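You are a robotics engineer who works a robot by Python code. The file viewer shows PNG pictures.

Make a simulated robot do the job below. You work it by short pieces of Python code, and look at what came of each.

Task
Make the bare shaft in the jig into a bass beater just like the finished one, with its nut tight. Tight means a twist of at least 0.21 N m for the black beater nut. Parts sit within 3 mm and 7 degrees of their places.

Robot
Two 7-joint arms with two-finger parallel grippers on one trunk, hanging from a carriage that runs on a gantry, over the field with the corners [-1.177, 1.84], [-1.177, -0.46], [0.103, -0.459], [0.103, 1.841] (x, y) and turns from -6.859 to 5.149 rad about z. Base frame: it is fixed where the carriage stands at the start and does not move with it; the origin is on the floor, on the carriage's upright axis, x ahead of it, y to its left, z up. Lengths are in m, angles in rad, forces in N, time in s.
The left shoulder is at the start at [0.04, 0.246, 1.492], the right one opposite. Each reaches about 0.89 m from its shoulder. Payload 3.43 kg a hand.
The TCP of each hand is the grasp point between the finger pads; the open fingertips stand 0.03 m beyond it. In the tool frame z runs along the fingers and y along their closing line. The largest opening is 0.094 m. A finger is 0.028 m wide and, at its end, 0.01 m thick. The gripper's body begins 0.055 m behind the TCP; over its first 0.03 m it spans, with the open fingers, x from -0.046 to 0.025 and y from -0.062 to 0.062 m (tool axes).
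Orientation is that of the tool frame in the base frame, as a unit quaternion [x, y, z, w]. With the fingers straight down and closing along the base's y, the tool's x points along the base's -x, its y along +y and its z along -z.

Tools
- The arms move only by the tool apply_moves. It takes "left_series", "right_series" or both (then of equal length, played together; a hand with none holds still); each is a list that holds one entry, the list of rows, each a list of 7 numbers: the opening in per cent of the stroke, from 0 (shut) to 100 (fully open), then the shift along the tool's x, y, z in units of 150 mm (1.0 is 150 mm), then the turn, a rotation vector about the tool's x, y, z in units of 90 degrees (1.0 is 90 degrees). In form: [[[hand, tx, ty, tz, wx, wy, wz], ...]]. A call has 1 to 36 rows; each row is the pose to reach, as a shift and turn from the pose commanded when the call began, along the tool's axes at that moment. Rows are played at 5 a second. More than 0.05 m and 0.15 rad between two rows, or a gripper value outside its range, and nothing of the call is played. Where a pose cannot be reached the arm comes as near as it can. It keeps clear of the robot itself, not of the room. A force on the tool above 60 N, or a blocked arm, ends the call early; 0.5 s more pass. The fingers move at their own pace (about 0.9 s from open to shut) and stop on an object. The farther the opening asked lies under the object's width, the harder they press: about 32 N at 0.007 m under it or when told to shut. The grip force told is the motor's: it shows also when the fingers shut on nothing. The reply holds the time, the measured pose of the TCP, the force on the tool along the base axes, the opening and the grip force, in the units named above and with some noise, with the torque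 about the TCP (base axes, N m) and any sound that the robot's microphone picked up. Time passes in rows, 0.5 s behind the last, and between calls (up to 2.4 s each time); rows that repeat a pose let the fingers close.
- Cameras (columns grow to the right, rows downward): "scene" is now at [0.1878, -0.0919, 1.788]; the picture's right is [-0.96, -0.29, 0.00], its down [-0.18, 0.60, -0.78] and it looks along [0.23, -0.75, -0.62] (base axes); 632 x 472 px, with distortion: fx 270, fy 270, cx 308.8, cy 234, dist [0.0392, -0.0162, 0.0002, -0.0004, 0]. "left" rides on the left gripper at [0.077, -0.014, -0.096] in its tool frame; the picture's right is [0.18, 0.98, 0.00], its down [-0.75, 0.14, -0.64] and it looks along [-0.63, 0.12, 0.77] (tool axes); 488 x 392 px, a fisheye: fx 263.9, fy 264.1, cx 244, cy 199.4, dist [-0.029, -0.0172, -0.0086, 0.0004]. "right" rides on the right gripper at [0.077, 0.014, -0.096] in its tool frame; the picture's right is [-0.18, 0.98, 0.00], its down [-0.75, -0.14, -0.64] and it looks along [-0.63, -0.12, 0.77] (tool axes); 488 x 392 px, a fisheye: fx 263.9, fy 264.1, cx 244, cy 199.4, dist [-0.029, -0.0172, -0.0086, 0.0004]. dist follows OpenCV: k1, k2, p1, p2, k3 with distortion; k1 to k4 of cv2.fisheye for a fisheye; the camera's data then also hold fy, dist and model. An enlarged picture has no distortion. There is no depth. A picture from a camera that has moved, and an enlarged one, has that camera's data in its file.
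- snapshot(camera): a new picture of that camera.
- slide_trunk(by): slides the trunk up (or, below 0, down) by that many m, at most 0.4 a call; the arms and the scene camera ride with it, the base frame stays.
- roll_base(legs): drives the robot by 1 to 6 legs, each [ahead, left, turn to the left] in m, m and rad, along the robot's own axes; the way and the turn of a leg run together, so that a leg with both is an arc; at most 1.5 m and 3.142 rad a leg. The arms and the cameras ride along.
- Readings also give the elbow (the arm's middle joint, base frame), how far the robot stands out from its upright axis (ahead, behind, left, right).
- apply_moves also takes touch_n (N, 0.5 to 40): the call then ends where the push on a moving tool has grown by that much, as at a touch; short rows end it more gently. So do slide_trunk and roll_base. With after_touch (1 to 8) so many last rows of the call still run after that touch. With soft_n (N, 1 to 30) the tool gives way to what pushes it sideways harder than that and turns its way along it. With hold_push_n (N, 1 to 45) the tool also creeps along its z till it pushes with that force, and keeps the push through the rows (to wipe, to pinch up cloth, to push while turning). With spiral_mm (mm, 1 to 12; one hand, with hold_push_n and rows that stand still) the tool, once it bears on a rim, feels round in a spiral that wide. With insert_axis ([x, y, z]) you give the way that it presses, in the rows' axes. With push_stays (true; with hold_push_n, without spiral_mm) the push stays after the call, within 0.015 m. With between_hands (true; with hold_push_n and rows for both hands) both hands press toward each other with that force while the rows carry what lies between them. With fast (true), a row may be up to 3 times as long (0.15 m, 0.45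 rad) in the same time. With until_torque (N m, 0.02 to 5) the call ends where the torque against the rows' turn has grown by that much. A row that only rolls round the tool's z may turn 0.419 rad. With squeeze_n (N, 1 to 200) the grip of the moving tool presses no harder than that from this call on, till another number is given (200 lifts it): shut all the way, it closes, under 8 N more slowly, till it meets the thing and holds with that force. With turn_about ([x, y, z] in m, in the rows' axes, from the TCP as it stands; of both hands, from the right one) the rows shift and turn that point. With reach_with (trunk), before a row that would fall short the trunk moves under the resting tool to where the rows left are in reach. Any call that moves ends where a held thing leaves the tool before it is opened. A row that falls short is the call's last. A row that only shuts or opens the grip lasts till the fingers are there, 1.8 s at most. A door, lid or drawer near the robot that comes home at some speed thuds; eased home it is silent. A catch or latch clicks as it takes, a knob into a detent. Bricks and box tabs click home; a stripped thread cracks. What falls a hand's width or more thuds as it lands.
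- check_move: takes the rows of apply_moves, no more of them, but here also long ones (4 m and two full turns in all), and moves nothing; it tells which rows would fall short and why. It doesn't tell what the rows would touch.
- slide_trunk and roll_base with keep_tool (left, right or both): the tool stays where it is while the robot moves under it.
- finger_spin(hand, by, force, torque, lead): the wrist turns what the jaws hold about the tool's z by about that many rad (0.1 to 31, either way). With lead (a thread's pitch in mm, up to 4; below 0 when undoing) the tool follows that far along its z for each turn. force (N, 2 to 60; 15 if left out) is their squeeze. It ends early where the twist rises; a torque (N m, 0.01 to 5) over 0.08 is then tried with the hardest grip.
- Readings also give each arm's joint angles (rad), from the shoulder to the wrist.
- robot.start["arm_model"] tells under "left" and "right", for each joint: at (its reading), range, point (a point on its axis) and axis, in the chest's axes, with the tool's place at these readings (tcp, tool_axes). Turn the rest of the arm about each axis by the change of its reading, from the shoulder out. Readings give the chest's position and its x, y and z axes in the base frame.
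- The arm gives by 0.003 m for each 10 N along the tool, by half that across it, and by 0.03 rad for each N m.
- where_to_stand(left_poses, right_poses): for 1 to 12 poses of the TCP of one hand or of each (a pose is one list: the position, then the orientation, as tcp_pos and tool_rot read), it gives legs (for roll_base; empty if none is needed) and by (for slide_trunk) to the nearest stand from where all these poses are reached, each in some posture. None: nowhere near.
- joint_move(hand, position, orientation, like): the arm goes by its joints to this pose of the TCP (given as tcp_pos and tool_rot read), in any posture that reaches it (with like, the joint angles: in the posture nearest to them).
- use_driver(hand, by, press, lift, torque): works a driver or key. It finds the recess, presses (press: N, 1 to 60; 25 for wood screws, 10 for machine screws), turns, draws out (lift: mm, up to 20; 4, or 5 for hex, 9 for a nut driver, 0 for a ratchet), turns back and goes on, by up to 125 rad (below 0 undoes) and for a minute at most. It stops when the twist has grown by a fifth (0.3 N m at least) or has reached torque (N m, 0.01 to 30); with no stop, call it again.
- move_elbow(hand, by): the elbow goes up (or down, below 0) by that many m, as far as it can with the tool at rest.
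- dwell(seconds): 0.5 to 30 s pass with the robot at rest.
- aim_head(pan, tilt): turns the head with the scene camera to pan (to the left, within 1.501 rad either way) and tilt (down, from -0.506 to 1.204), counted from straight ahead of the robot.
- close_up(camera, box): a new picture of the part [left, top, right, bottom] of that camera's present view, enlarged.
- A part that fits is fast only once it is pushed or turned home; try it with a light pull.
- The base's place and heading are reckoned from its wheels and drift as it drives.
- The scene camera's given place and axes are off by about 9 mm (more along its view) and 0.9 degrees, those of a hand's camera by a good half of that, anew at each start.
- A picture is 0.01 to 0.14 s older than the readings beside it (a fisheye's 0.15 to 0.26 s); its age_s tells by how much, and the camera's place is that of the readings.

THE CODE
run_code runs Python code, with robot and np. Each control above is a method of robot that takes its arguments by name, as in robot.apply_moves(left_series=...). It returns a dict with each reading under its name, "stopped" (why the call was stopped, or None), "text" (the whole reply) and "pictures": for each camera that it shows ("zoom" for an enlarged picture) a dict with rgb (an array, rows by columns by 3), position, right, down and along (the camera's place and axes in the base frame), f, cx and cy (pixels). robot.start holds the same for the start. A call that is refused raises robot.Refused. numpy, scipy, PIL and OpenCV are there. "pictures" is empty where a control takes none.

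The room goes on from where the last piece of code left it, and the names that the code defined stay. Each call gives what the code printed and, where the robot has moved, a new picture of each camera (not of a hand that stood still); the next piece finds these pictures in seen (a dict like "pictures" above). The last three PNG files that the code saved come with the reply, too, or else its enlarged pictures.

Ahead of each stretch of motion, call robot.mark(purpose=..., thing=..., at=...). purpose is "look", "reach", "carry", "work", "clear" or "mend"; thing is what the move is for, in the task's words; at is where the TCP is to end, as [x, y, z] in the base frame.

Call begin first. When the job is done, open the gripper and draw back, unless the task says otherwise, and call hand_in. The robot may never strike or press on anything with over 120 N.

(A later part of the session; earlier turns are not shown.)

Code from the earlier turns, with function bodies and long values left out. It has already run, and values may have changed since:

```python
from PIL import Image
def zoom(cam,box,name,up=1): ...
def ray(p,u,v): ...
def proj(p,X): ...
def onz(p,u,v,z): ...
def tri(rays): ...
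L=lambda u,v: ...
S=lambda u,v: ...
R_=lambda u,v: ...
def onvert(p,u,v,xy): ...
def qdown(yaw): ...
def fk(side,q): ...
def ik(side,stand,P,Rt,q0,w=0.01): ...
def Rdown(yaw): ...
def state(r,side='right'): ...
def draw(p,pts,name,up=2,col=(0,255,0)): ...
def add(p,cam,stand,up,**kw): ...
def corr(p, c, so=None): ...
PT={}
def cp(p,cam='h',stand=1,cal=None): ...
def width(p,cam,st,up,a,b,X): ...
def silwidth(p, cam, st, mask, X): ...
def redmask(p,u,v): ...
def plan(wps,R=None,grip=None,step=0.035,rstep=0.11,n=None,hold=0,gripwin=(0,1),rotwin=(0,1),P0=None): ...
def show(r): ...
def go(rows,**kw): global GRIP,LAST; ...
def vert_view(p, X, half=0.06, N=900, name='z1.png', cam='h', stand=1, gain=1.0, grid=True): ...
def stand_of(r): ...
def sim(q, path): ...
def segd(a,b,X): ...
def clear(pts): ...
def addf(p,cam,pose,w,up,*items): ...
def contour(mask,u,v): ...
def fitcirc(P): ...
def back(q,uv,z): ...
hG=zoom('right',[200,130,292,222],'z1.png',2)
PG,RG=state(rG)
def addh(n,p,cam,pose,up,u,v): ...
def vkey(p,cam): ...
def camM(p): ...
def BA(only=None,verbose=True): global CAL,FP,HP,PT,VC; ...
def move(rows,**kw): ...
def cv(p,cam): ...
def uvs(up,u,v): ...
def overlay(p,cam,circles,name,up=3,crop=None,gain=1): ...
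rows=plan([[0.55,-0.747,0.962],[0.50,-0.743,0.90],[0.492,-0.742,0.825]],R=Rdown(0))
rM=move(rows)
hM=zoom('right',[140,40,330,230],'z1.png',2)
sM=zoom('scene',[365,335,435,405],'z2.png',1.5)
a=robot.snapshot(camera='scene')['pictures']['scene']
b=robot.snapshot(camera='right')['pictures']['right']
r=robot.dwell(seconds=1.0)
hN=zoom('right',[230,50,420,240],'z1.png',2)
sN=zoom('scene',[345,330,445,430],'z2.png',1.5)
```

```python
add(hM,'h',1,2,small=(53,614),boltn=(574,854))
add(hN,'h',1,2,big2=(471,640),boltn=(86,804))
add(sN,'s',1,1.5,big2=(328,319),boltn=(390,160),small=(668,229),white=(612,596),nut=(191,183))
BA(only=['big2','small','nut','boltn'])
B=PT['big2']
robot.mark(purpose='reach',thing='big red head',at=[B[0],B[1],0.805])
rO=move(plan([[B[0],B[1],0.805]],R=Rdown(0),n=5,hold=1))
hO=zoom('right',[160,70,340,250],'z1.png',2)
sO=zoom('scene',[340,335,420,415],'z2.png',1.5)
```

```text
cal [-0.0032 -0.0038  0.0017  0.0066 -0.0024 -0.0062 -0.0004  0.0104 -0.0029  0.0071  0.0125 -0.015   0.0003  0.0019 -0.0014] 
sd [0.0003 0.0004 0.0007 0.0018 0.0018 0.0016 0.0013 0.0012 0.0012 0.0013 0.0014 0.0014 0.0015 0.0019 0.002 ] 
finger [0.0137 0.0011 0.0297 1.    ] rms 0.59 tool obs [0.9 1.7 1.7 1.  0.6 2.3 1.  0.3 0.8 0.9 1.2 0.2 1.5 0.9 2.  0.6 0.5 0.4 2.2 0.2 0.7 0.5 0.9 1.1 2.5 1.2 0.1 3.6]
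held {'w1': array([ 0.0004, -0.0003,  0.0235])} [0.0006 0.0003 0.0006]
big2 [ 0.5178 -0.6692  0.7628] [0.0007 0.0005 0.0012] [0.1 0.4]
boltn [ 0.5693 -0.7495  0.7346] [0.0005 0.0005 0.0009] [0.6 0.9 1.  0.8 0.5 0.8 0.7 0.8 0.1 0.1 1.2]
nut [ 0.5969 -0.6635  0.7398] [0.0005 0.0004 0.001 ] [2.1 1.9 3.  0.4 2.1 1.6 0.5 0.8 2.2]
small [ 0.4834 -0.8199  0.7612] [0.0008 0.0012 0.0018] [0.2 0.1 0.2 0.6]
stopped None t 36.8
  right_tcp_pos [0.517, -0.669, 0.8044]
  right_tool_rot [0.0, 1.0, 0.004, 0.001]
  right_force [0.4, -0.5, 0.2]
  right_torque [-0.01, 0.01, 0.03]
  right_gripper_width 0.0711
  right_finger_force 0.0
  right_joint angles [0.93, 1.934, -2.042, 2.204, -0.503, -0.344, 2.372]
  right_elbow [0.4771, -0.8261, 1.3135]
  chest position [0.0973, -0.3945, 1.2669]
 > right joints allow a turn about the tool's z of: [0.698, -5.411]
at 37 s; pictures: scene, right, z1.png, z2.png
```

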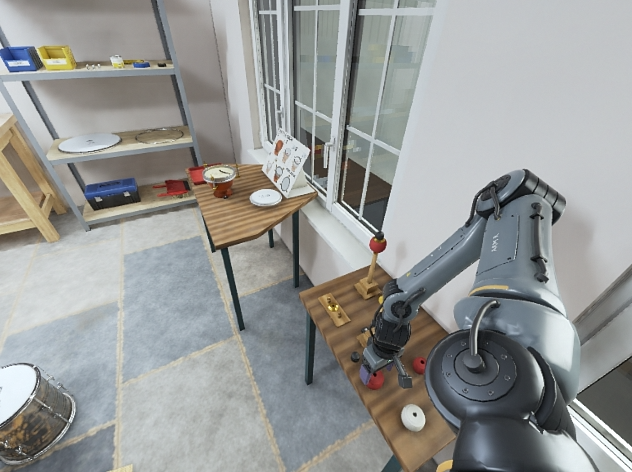

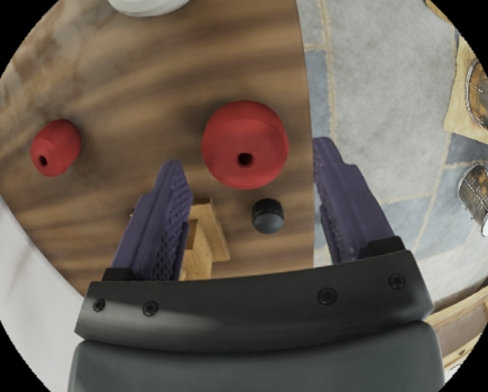

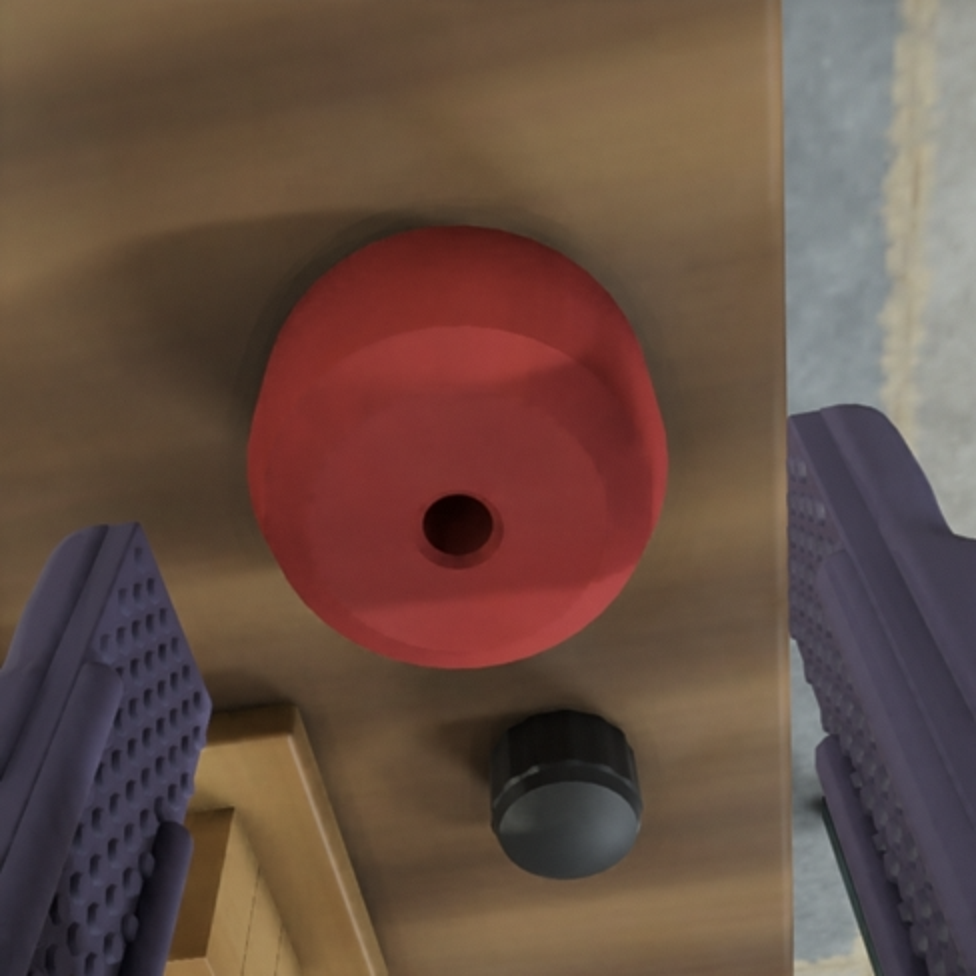

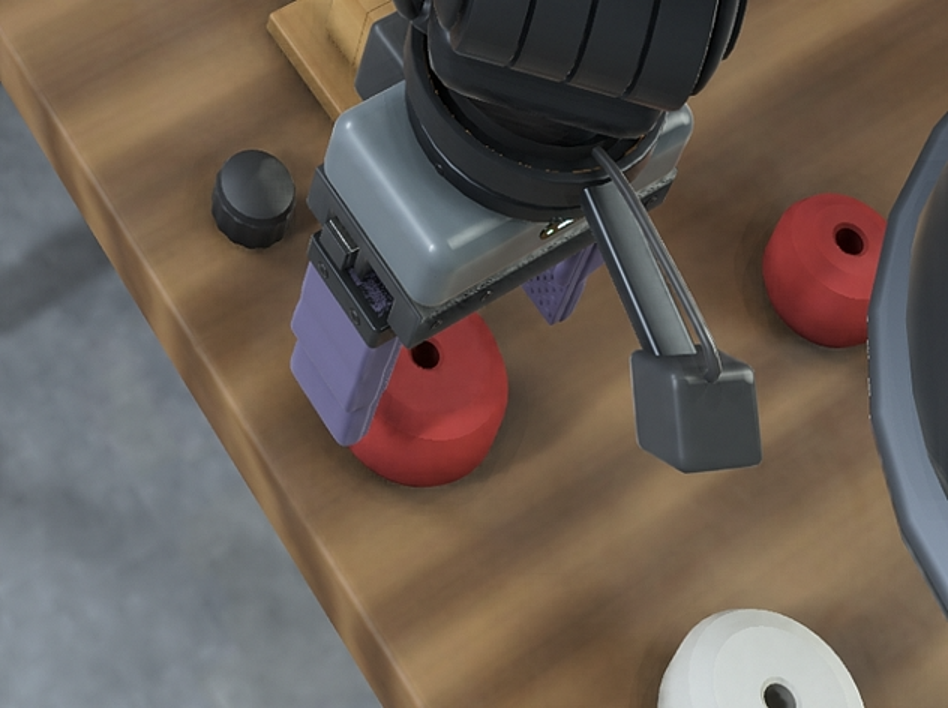

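```python
add(hO,'h',1,2,big2=(459,529),nut=(566,829))
BA(only=['big2','nut'])
print(onz(cp(hO),*uvs(2,459,529),PT['big2'][2]))
B=onz(cp(hO),*uvs(2,459,529),PT['big2'][2])
robot.mark(purpose='reach',thing='big red head',at=[B[0],B[1],0.758])
rP=move(plan([[B[0],B[1],0.758]],R=Rdown(0),n=5,hold=1))
hP=zoom('right',[160,110,340,290],'z1.png',2)
sP=zoom('scene',[340,335,420,415],'z2.png',1.5)
```

```text
cal [-0.0032 -0.0038  0.0017  0.0066 -0.0022 -0.0064 -0.0002  0.0105 -0.0028  0.0072  0.0122 -0.0153  0.0003  0.0017 -0.0014] 
sd [0.0003 0.0004 0.0007 0.0018 0.0018 0.0016 0.0013 0.0012 0.0012 0.0013 0.0014 0.0013 0.0015 0.0019 0.002 ] 
finger [0.0137 0.0011 0.0297 1.    ] rms 0.58 tool obs [0.9 1.7 1.7 1.  0.5 2.3 1.  0.3 0.8 0.9 1.3 0.2 1.5 0.9 2.  0.6 0.5 0.5 2.2 0.2 0.7 0.6 0.9 1.1 2.5 1.2 0.2 3.6]
held {'w1': array([ 0.0004, -0.0003,  0.0235])} [0.0006 0.0003 0.0006]
big2 [ 0.5179 -0.6693  0.7629] [0.0007 0.0004 0.0011] [0.2 0.2 0.2]
nut [ 0.597  -0.6636  0.7397] [0.0005 0.0004 0.0009] [2.2 1.9 3.  0.4 2.2 1.6 0.4 0.8 2.3 0.2]
[ 0.5183 -0.6699  0.7629]
stopped None t 38.1
  right_tcp_pos [0.5184, -0.6695, 0.759]
  right_tool_rot [0.001, 1.0, 0.0, -0.001]
  right_force [1.0, 0.1, 0.4]
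  right_torque [-0.05, -0.04, 0.02]
  right_gripper_width 0.0711
  right_finger_force 0.0
  right_joint angles [0.904, 1.775, -2.138, 2.08, -0.367, -0.353, 2.384]
  right_elbow [0.5141, -0.8033, 1.2817]
  chest position [0.0974, -0.3943, 1.2669]
 > right joints allow a turn about the tool's z of: [0.698, -5.411]
at 38 s; pictures: scene, right, z1.png, z2.png
```

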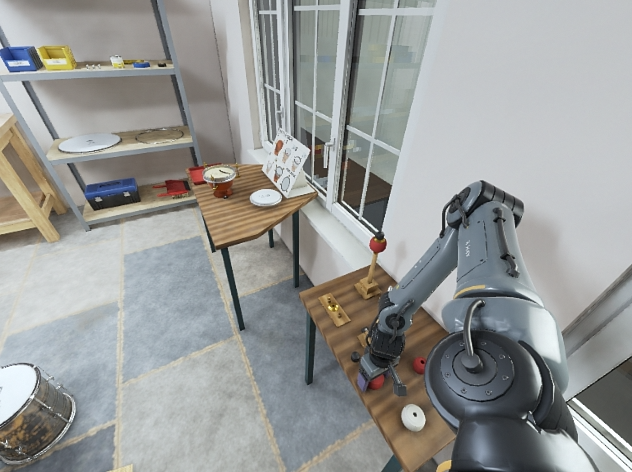

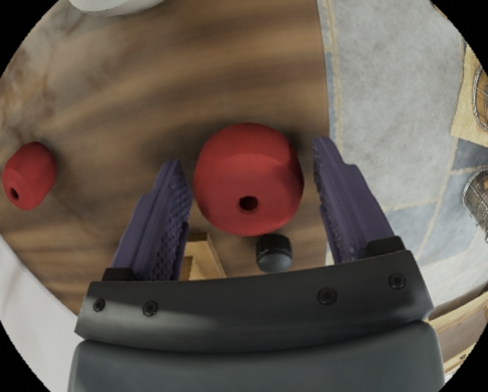

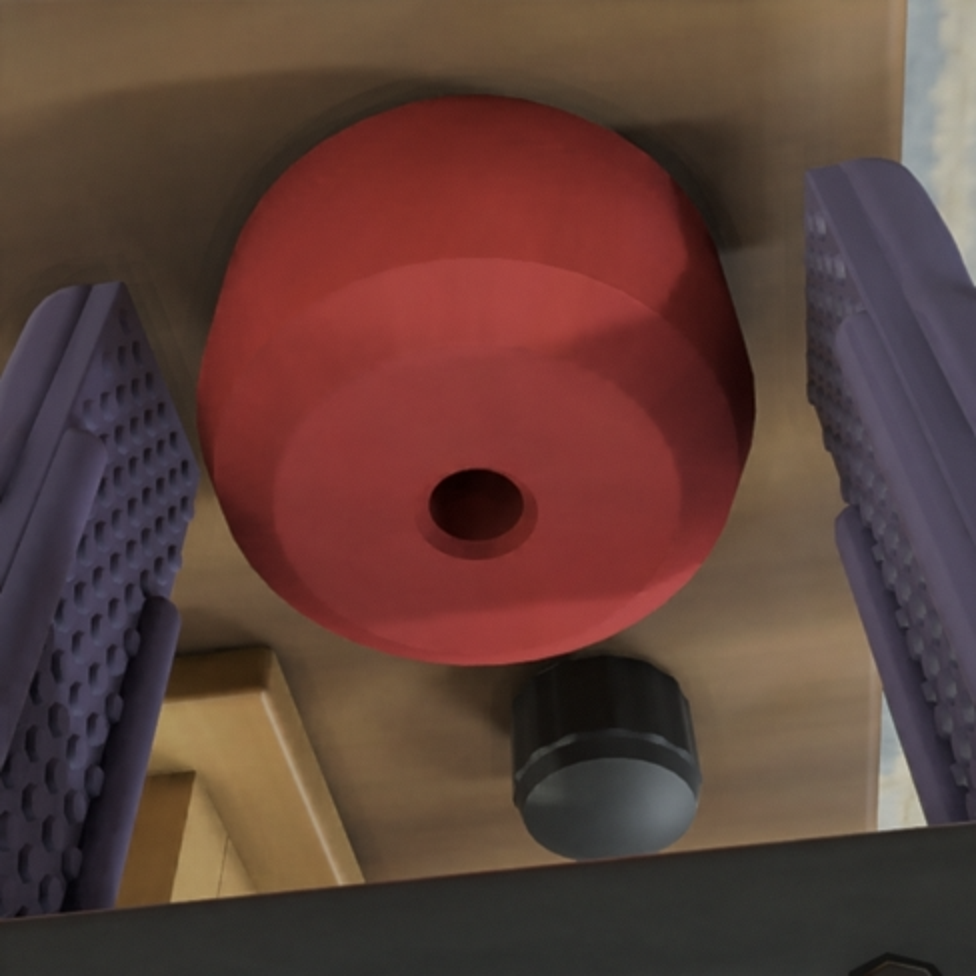

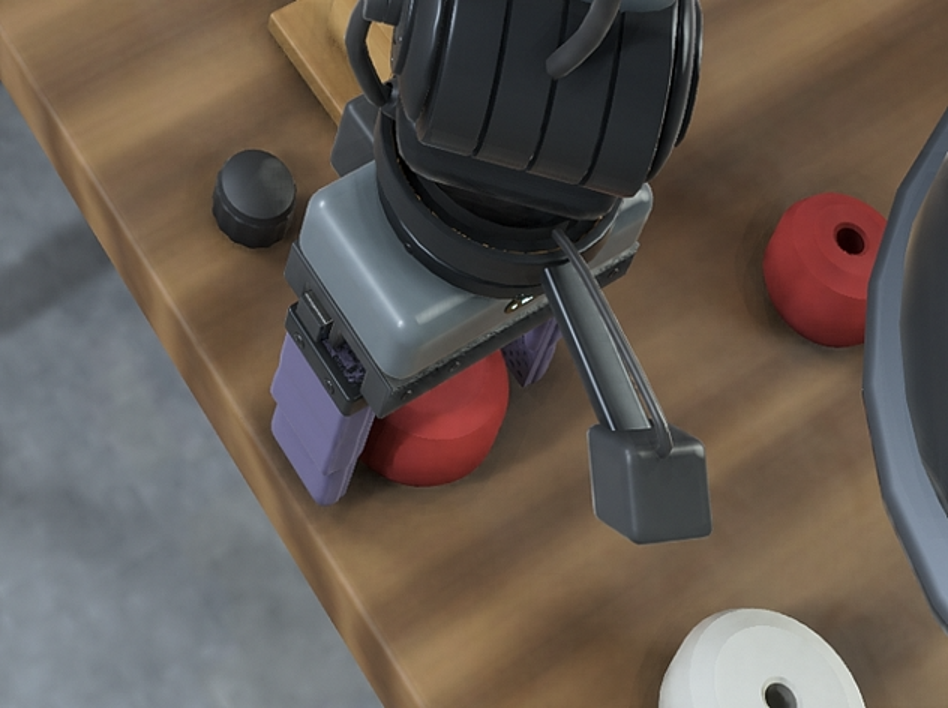

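```python
add(hP,'h',1,2,big2=(476,512),nut=(610,810))
robot.mark(purpose='reach',thing='big red head',at=rP['right_tcp_pos'])
rQ=go([[0,0,0,0,0,0,0]])
PQ,RQ=state(rQ)
hQ=zoom('right',[185,115,315,245],'z1.png',2)
rows=plan([[0.52,-0.672,0.90],[0.545,-0.693,1.04],[0.6137,-0.7497,1.075]],R=Rdown(0))
print(len(rows),robot.check_move(right_series=[rows])['text'])
st=stand_of(rQ)
W=[PQ+RQ@np.array(w_[1:4])*0.15 for w_ in rows]
o=sim(rQ['right_joint angles'],[(st,w_,Rdown(0)) for w_ in W])
for w_,(q,e,pts) in zip(W,o): print(w_,q.round(2),round(e,4),pts[3].round(3),clear(pts))
```

```text
stopped None t 39.4
  right_tcp_pos [0.5184, -0.6698, 0.7591]
  right_tool_rot [0.001, 1.0, 0.0, 0.0]
  right_force [1.2, 0.9, 0.2]
  right_torque [0.0, -0.03, -0.01]
  right_gripper_width 0.054
  right_finger_force 31.9
  right_joint angles [0.904, 1.775, -2.138, 2.08, -0.367, -0.354, 2.386]
  right_elbow [0.5141, -0.8033, 1.2817]
  chest position [0.0974, -0.3943, 1.2669]
 > right joints allow a turn about the tool's z of: [0.698, -5.411]
15 every row is in reach
[ 0.5184 -0.6698  0.776 ] [ 0.91  1.83 -2.09  2.12 -0.42 -0.35  2.38] 0.0 [ 0.499 -0.813  1.293] [np.float64(0.109), np.float64(0.315)]
[ 0.5185 -0.67    0.7944] [ 0.91  1.89 -2.05  2.17 -0.48 -0.34  2.38] 0.0 [ 0.487 -0.821  1.305] [np.float64(0.116), np.float64(0.319)]
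[ 0.5187 -0.6702  0.8155] [ 0.91  1.96 -1.99  2.22 -0.54 -0.33  2.38] 0.0 [ 0.472 -0.828  1.319] [np.float64(0.123), np.float64(0.323)]
[ 0.5189 -0.6706  0.8399] [ 0.91  2.03 -1.93  2.27 -0.61 -0.31  2.39] 0.0 [ 0.455 -0.834  1.334] [np.float64(0.131), np.float64(0.331)]
[ 0.5194 -0.6712  0.8679] [ 0.9   2.11 -1.84  2.33 -0.69 -0.27  2.41] 0.0 [ 0.436 -0.839  1.352] [np.float64(0.14), np.float64(0.34)]
[ 0.52   -0.672   0.8988] [ 0.9   2.19 -1.75  2.39 -0.77 -0.22  2.43] 0.0 [ 0.415 -0.841  1.37 ] [np.float64(0.156), np.float64(0.348)]
[ 0.522  -0.6739  0.9342] [ 0.89  2.28 -1.63  2.44 -0.85 -0.13  2.46] 0.0 [ 0.391 -0.842  1.391] [np.float64(0.177), np.float64(0.355)]
[ 0.5267 -0.6778  0.9724] [ 0.88  2.38 -1.5   2.47 -0.92 -0.02  2.48] 0.0 [ 0.366 -0.839  1.412] [np.float64(0.203), np.float64(0.365)]
[ 0.5334 -0.6834  1.007 ] [ 0.87  2.46 -1.38  2.48 -0.98  0.1   2.48] 0.0 [ 0.345 -0.834  1.428] [np.float64(0.228), np.float64(0.373)]
[ 0.5414 -0.69    1.0325] [ 0.86  2.51 -1.3   2.46 -1.01  0.2   2.46] 0.0 [ 0.332 -0.829  1.439] [np.float64(0.247), np.float64(0.378)]
[ 0.551  -0.698   1.0477] [ 0.85  2.53 -1.26  2.43 -1.03  0.26  2.43] 0.0 [ 0.327 -0.826  1.445] [np.float64(0.257), np.float64(0.378)]
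[ 0.5657 -0.7101  1.0589] [ 0.84  2.53 -1.24  2.36 -1.05  0.3   2.39] 0.0 [ 0.328 -0.824  1.449] [np.float64(0.262), np.float64(0.37)]
[ 0.5821 -0.7236  1.0669] [ 0.82  2.52 -1.22  2.29 -1.06  0.34  2.34] 0.0 [ 0.334 -0.822  1.451] [np.float64(0.265), np.float64(0.36)]
[ 0.5982 -0.7369  1.072 ] [ 0.8   2.5  -1.22  2.22 -1.06  0.37  2.29] 0.0 [ 0.342 -0.82   1.452] [np.float64(0.268), np.float64(0.349)]
[ 0.6137 -0.7497  1.075 ] [ 0.77  2.48 -1.22  2.14 -1.06  0.39  2.25] 0.0 [ 0.351 -0.819  1.452] [np.float64(0.27), np.float64(0.338)]
at 39 s; pictures: scene, right, z1.png
```

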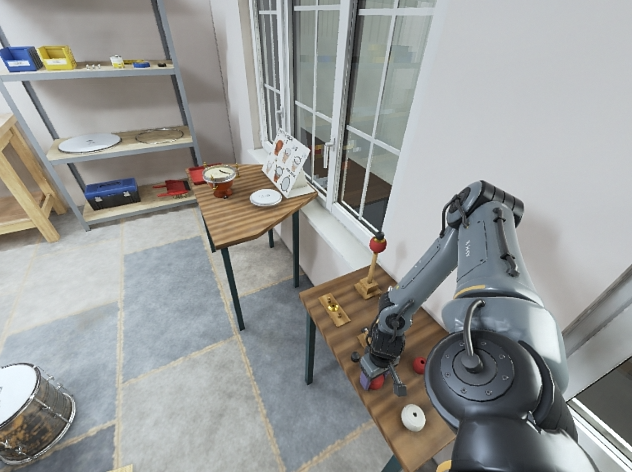

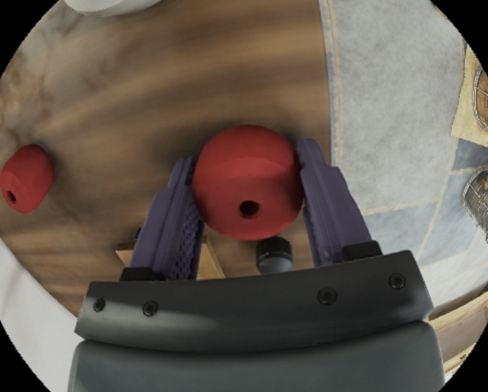

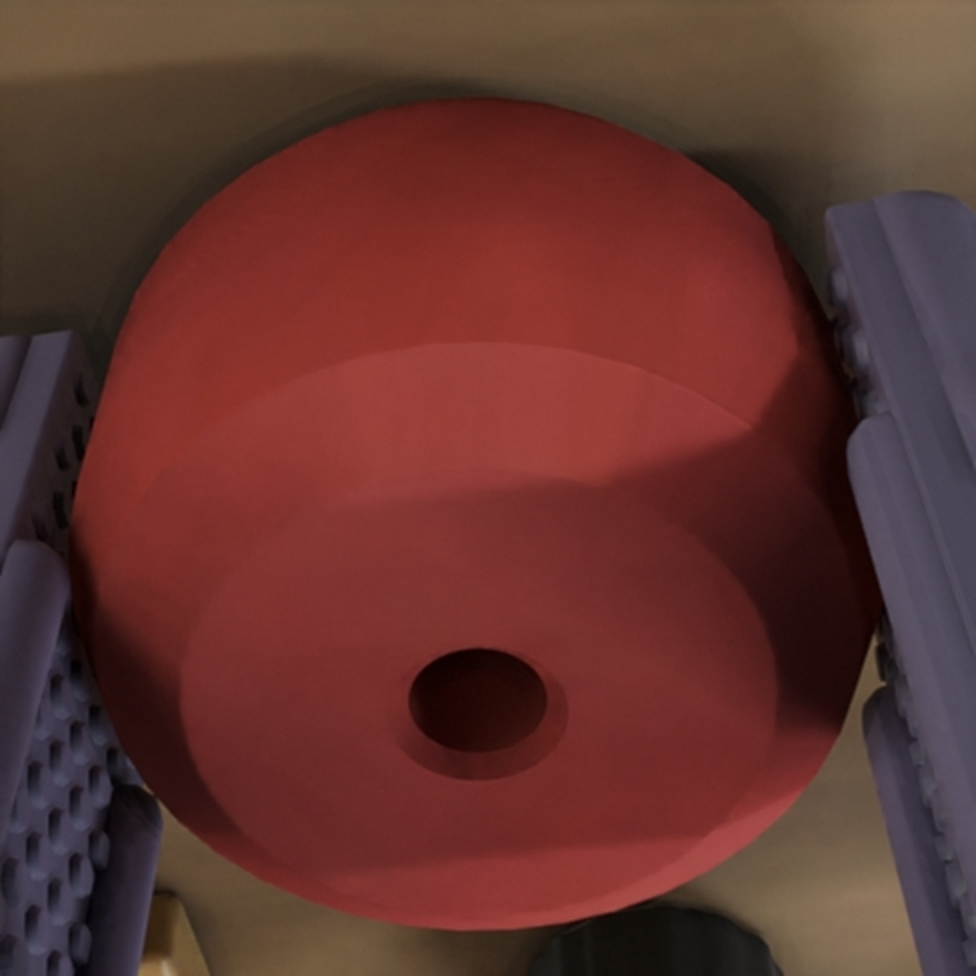

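```python
def intool(p,pose,uv,zt):
    P,R=pose;o,d=ray(cp(p),*uv);o=R.T@(o-P);d=R.T@d;return o+d*(zt-o[2])/d[2]
print('head hole in tool',intool(hQ,(PQ,RQ),uvs(2,477,714),-0.0044),' washer was',intool(hG,(PG,RG),uvs(2,513,485),0.0232))
hh=intool(hQ,(PQ,RQ),uvs(2,477,714),-0.0044);hw=intool(hG,(PG,RG),uvs(2,513,485),0.0232)
PINXY=np.array([0.6137,-0.7497])+np.array([-hw[0],hw[1]]);print('pin for the arm',PINXY)
T=PINXY-np.array([-hh[0],hh[1]]);print(T)
rows=plan([[0.52,-0.672,0.90],[0.545,-0.693,1.04],[T[0],T[1],1.072]],R=Rdown(0),hold=2)
robot.mark(purpose='carry',thing='big red head',at=[T[0],T[1],1.072])
rR=move(rows)
hR=zoom('right',[185,70,315,230],'z1.png',2)
sR=zoom('scene',[362,250,422,310],'z2.png',1.5)
```

```text
head hole in tool [ 0.0001 -0.     -0.0044]  washer was [0.001  0.0004 0.0232]
pin for the arm [ 0.6127 -0.7493]
[ 0.6128 -0.7493]
stopped None t 43.0
  right_tcp_pos [0.611, -0.7493, 1.074]
  right_tool_rot [0.0, 1.0, 0.0, -0.001]
  right_force [-0.5, -0.1, -0.5]
  right_torque [-0.01, 0.02, 0.0]
  right_gripper_width 0.054
  right_finger_force 32.0
  right_joint angles [0.913, 2.442, -1.223, 2.142, -1.203, 0.346, 2.222]
  right_elbow [0.3426, -0.833, 1.4237]
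  chest position [0.0972, -0.3943, 1.2674]
 > right joints allow a turn about the tool's z of: [0.698, -5.236]
at 43 s; pictures: scene, right, z1.png, z2.png
```

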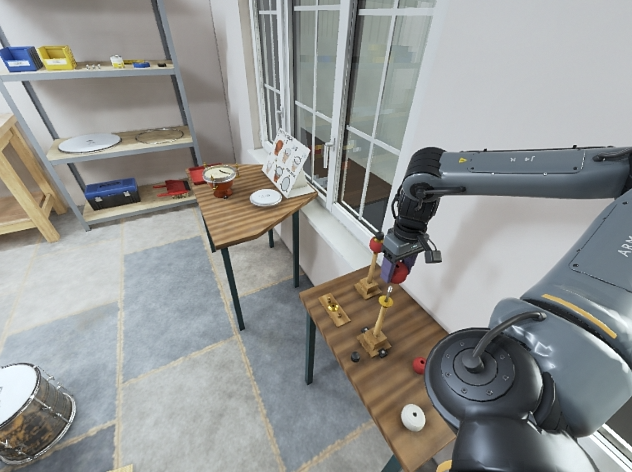

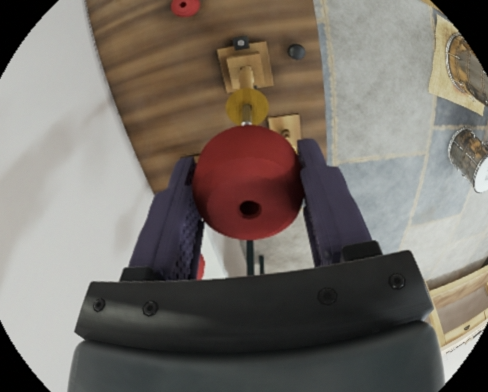

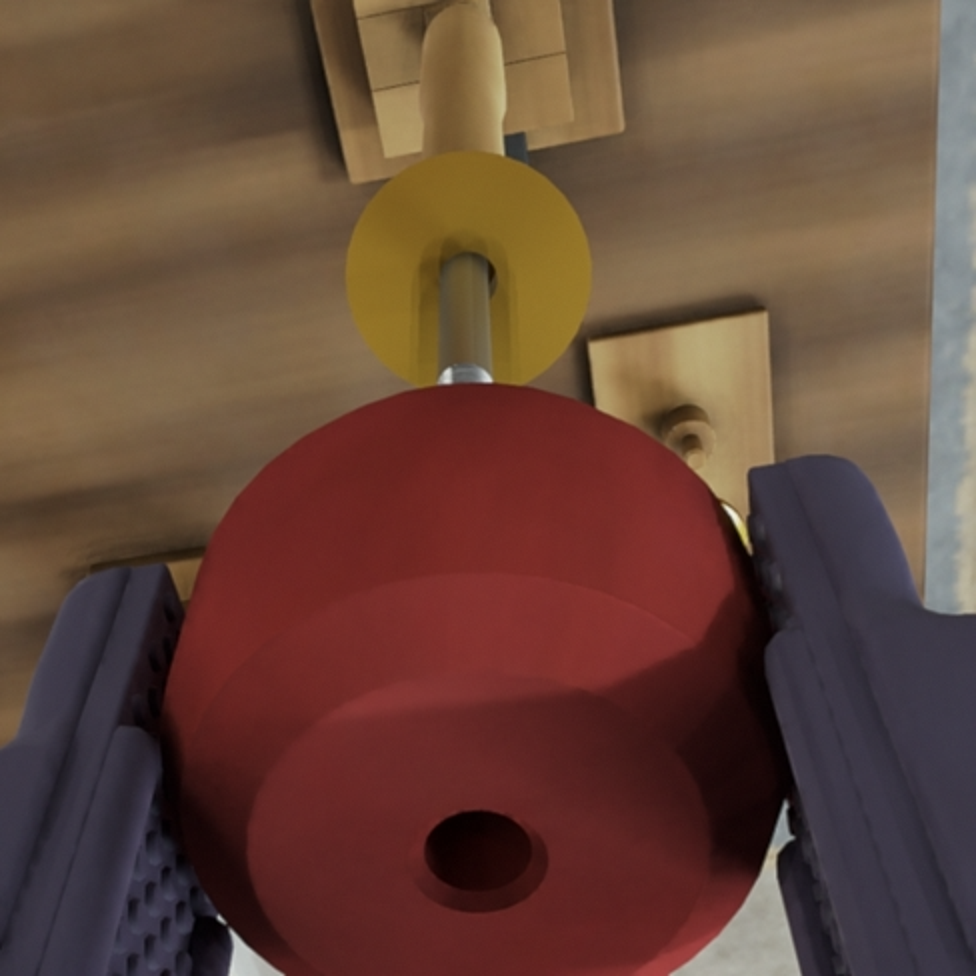

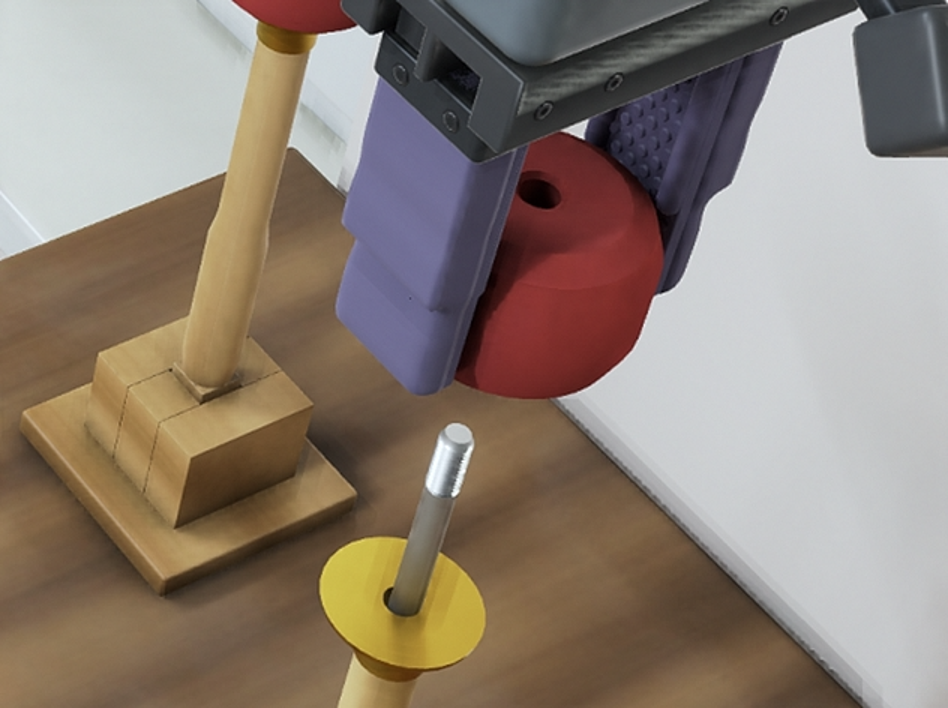

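```python
def offset(views):
    # views: (picture, cam, pin pixel, pin z, part pixel, part z); returns pin - part in x,y from bearings only
    A=[];b=[]
    for p,cam,uvp,zp,uvh,zh in views:
        q=cp(p,cam);X=onz(q,*uvp,zp);H=onz(q,*uvh,zh)
        v=(H-q['position'])[:2];v/=np.linalg.norm(v);n=np.array([-v[1],v[0]])
        print(cam,'pin',X,'part',H,'across',round(n@(X-H)[:2],5),'along',round(v@(X-H)[:2],5))
        A.append(n);b.append(n@(X-H)[:2])
    return np.linalg.solve(np.array(A),np.array(b))
PR,RR=state(rR)
d=offset([(hR,'h',uvs(2,465,277),0.9375,uvs(2,478,858),PR[2]+0.0044),(sR,'s',uvs(1.5,459,433),0.9975,uvs(1.5,539,191),PR[2]+0.0044)])
print(d,PR[:2]+d)
```

```text
h pin [ 0.6134 -0.7511  0.9375] part [ 0.6111 -0.7498  1.0784] across -0.00083 along 0.00252
s pin [ 0.6131 -0.7505  0.9975] part [ 0.6103 -0.7485  1.0784] across 0.00102 along 0.00333
[ 0.0022 -0.0012] [ 0.6132 -0.7505]
at 43 s; pictures: none, as the robot has not moved
```

```python
x,y=0.6130,-0.7502
robot.mark(purpose='carry',thing='big red head',at=[x,y,0.9776])
rS=move(plan([[x,y,1.052],[x,y,0.973]],n=22),touch_n=4)
hS=zoom('right',[180,115,320,275],'z1.png',2)
sS=zoom('scene',[355,265,415,325],'z2.png',1.5)
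```

```text
stopped stopped in row 22 (right hand): the force on the tool changed by as much as was asked; the commanded pose now lies on the row's line, as far along as the tool got t 48.2
  right_tcp_pos [0.6137, -0.7495, 0.9732]
  right_tool_rot [0.001, 1.0, 0.0, 0.0]
  right_force [-0.1, 0.6, 0.5]
  right_torque [-0.01, 0.01, -0.01]
  right_gripper_width 0.054
  right_finger_force 32.1
  right_joint angles [0.948, 2.299, -1.506, 2.101, -1.011, 0.141, 2.225]
  right_elbow [0.3843, -0.8436, 1.3868]
  chest position [0.0975, -0.3944, 1.2674]
 > right joints allow a turn about the tool's z of: [0.698, -5.411]
 > stopped in row 22 (right hand): the force on the tool changed by as much as was asked; the commanded pose now lies on the row's line, as far along as the tool got
at 48 s; pictures: scene, right, z1.png, z2.png
```

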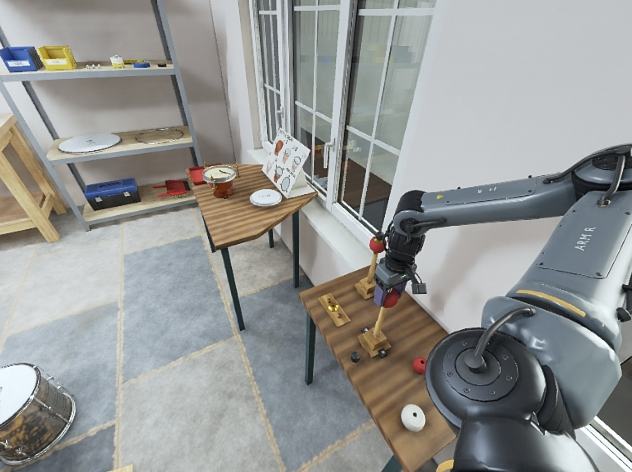

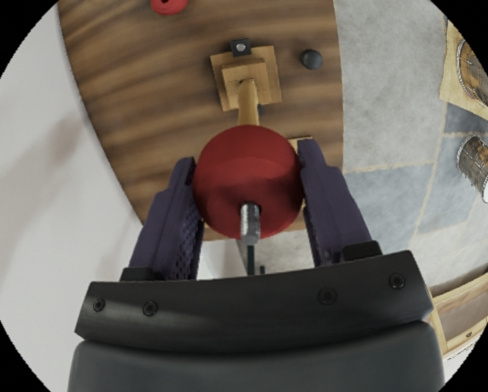

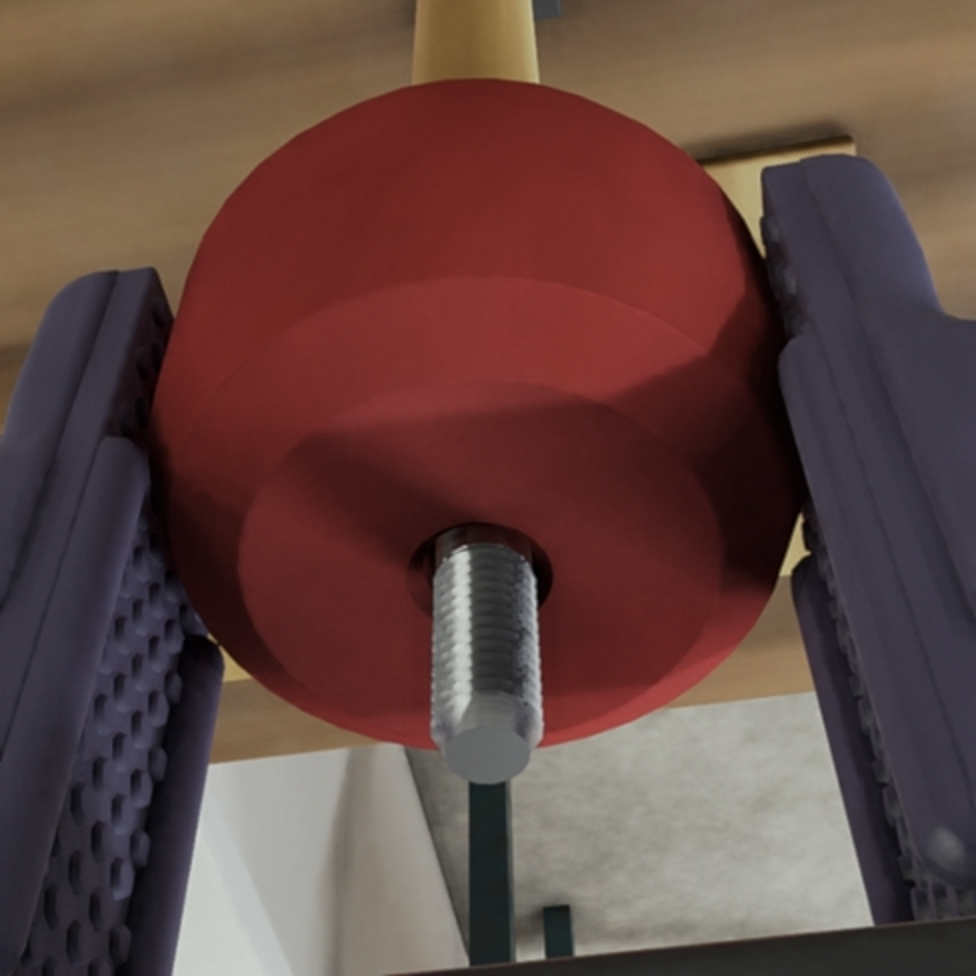

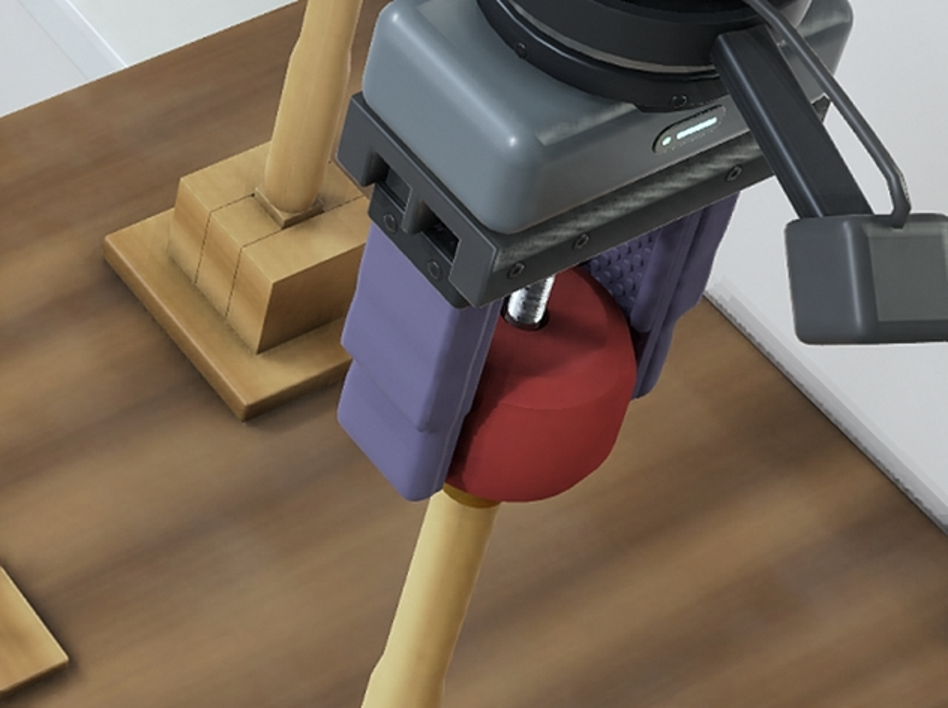

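```python
PS,RS=state(rS)
robot.mark(purpose='clear',thing='big red head',at=PS.tolist())
rT=go([[78,0,0,0,0,0,0]])
C=PT['cone'];print(C,PT['rk1'],PT['rk4'])
wp=[[0.675,-0.749,0.978],[0.755,-0.715,0.915],[C[0],C[1],0.80]]
rows=plan(wp,R=Rdown(0),hold=2)
PT_,RT=state(rT)
W=[PT_+RT@np.array(w_[1:4])*0.15 for w_ in rows]
for w_,row in zip(W,rows): row[0]=78 if w_[0]<0.70 else 49
print(robot.check_move(right_series=[plan(wp+[[C[0],C[1],0.753]],R=Rdown(0))])['text'])
st=stand_of(rT)
o=sim(rT['right_joint angles'],[(st,w_,Rdown(0)) for w_ in W+[np.array([C[0],C[1],0.756])]])
for w_,(q,e,pts) in zip(W+[0],o): print(w_,q.round(2),round(e,4),pts[3].round(3),clear(pts))
hT=zoom('right',[180,115,320,275],'z1.png',2)
```

```text
stopped None t 49.0
  right_tcp_pos [0.6137, -0.7495, 0.9732]
  right_tool_rot [0.001, 1.0, 0.0, 0.0]
  right_force [0.2, -0.3, -1.0]
  right_torque [0.0, -0.03, -0.01]
  right_gripper_width 0.0732
  right_finger_force 0.1
  right_joint angles [0.948, 2.299, -1.506, 2.101, -1.011, 0.141, 2.225]
  right_elbow [0.3843, -0.8436, 1.3868]
  chest position [0.0974, -0.3943, 1.2674]
 > right joints allow a turn about the tool's z of: [0.698, -5.411]
[ 0.7907 -0.7013  0.7336] [ 0.8523 -0.7262  0.7265] [ 0.8529 -0.672   0.7249]
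every row is in reach
[ 0.631  -0.7495  0.9761] [ 0.94  2.25 -1.48  2.04 -1.03  0.16  2.22] 0.0 [ 0.397 -0.843  1.382] [np.float64(0.172), np.float64(0.259)]
[ 0.6497 -0.7493  0.9776] [ 0.93  2.21 -1.44  1.98 -1.05  0.18  2.21] 0.0 [ 0.411 -0.84   1.377] [np.float64(0.176), np.float64(0.248)]
[ 0.6705 -0.7491  0.978 ] [ 0.91  2.16 -1.41  1.91 -1.07  0.2   2.2 ] 0.0 [ 0.427 -0.836  1.371] [np.float64(0.182), np.float64(0.237)]
[ 0.6935 -0.7459  0.974 ] [ 0.89  2.1  -1.38  1.83 -1.09  0.21  2.19] 0.0 [ 0.446 -0.831  1.362] [np.float64(0.186), np.float64(0.224)]
[ 0.719  -0.7351  0.9578] [ 0.88  2.   -1.36  1.74 -1.1   0.2   2.18] 0.0 [ 0.472 -0.822  1.345] [np.float64(0.186), np.float64(0.208)]
[ 0.7423 -0.7217  0.9333] [ 0.86  1.9  -1.36  1.64 -1.09  0.18  2.18] 0.0 [ 0.498 -0.809  1.325] [np.float64(0.183), np.float64(0.194)]
[ 0.7586 -0.7136  0.9088] [ 0.85  1.82 -1.37  1.56 -1.06  0.17  2.17] 0.0 [ 0.517 -0.798  1.307] [np.float64(0.181), np.float64(0.182)]
[ 0.7707 -0.7087  0.8841] [ 0.83  1.75 -1.39  1.48 -1.03  0.16  2.16] 0.0 [ 0.532 -0.787  1.291] [np.float64(0.18), np.float64(0.173)]
[ 0.7798 -0.7051  0.8598] [ 0.81  1.68 -1.42  1.41 -0.99  0.17  2.15] 0.0 [ 0.544 -0.776  1.275] [np.float64(0.18), np.float64(0.167)]
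[ 0.7857 -0.7029  0.8376] [ 0.8   1.62 -1.44  1.34 -0.95  0.17  2.14] 0.0 [ 0.553 -0.767  1.261] [np.float64(0.181), np.float64(0.164)]
[ 0.7891 -0.7017  0.818 ] [ 0.78  1.58 -1.46  1.29 -0.91  0.18  2.14] 0.0 [ 0.56  -0.759  1.25 ] [np.float64(0.176), np.float64(0.163)]
[ 0.7907 -0.7013  0.8   ] [ 0.76  1.54 -1.47  1.24 -0.88  0.19  2.14] 0.0 [ 0.565 -0.751  1.239] [np.float64(0.166), np.float64(0.164)]
[ 0.7907 -0.7013  0.8   ] [ 0.76  1.54 -1.47  1.24 -0.88  0.19  2.14] 0.0 [ 0.565 -0.751  1.239] [np.float64(0.166), np.float64(0.164)]
[ 0.7907 -0.7013  0.8   ] [ 0.76  1.54 -1.47  1.24 -0.88  0.19  2.14] 0.0 [ 0.565 -0.751  1.239] [np.float64(0.166), np.float64(0.164)]
0 [ 0.7   1.44 -1.51  1.13 -0.78  0.22  2.14] 0.0 [ 0.574 -0.734  1.211] [np.float64(0.14), np.float64(0.172)]
at 49 s; pictures: scene, right, z1.png
```

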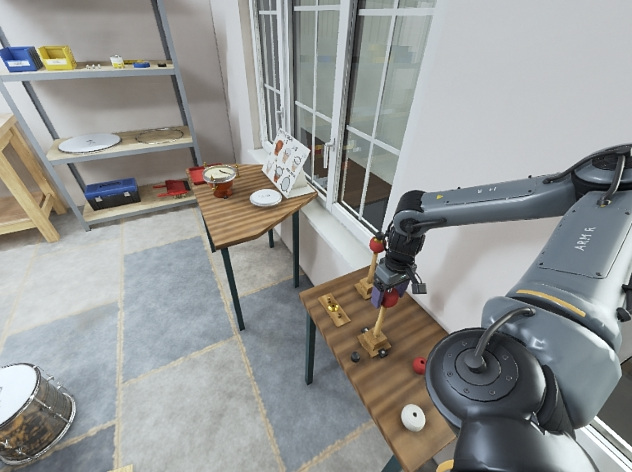

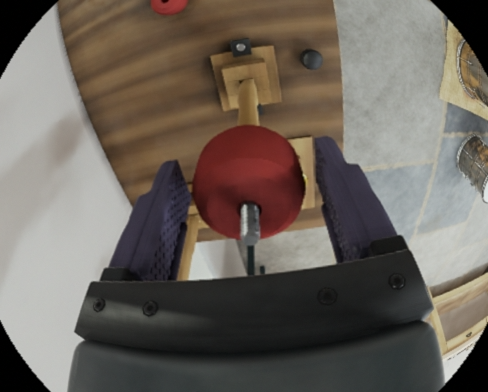

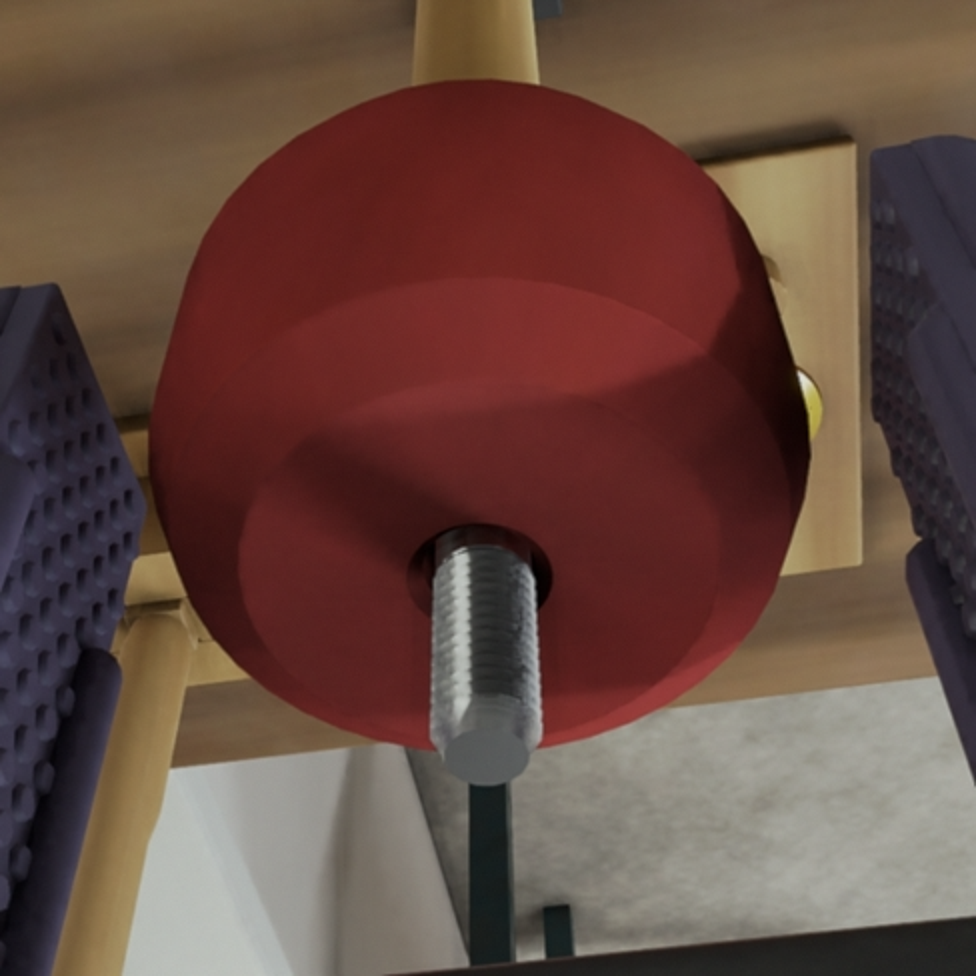

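```python
add(hT,'h',1,2,pin=(486,756))
robot.mark(purpose='reach',thing='upper washer',at=[C[0],C[1],0.80])
rU=move(rows)
hU=zoom('right',[185,75,315,205],'z1.png',2)
sU=zoom('scene',[305,275,365,335],'z2.png',1.5)
```

```text
stopped None t 52.0
  right_tcp_pos [0.791, -0.7018, 0.8033]
  right_tool_rot [0.001, 1.0, 0.0, -0.001]
  right_force [0.4, -0.2, 0.8]
  right_torque [0.03, 0.04, -0.01]
  right_gripper_width 0.0463
  right_finger_force 0.1
  right_joint angles [0.723, 1.55, -1.433, 1.257, -0.881, 0.188, 2.143]
  right_elbow [0.5657, -0.7526, 1.2452]
  chest position [0.0974, -0.3945, 1.2675]
 > right joints allow a turn about the tool's z of: [0.873, -5.061]
at 52 s; pictures: scene, right, z1.png, z2.png
```

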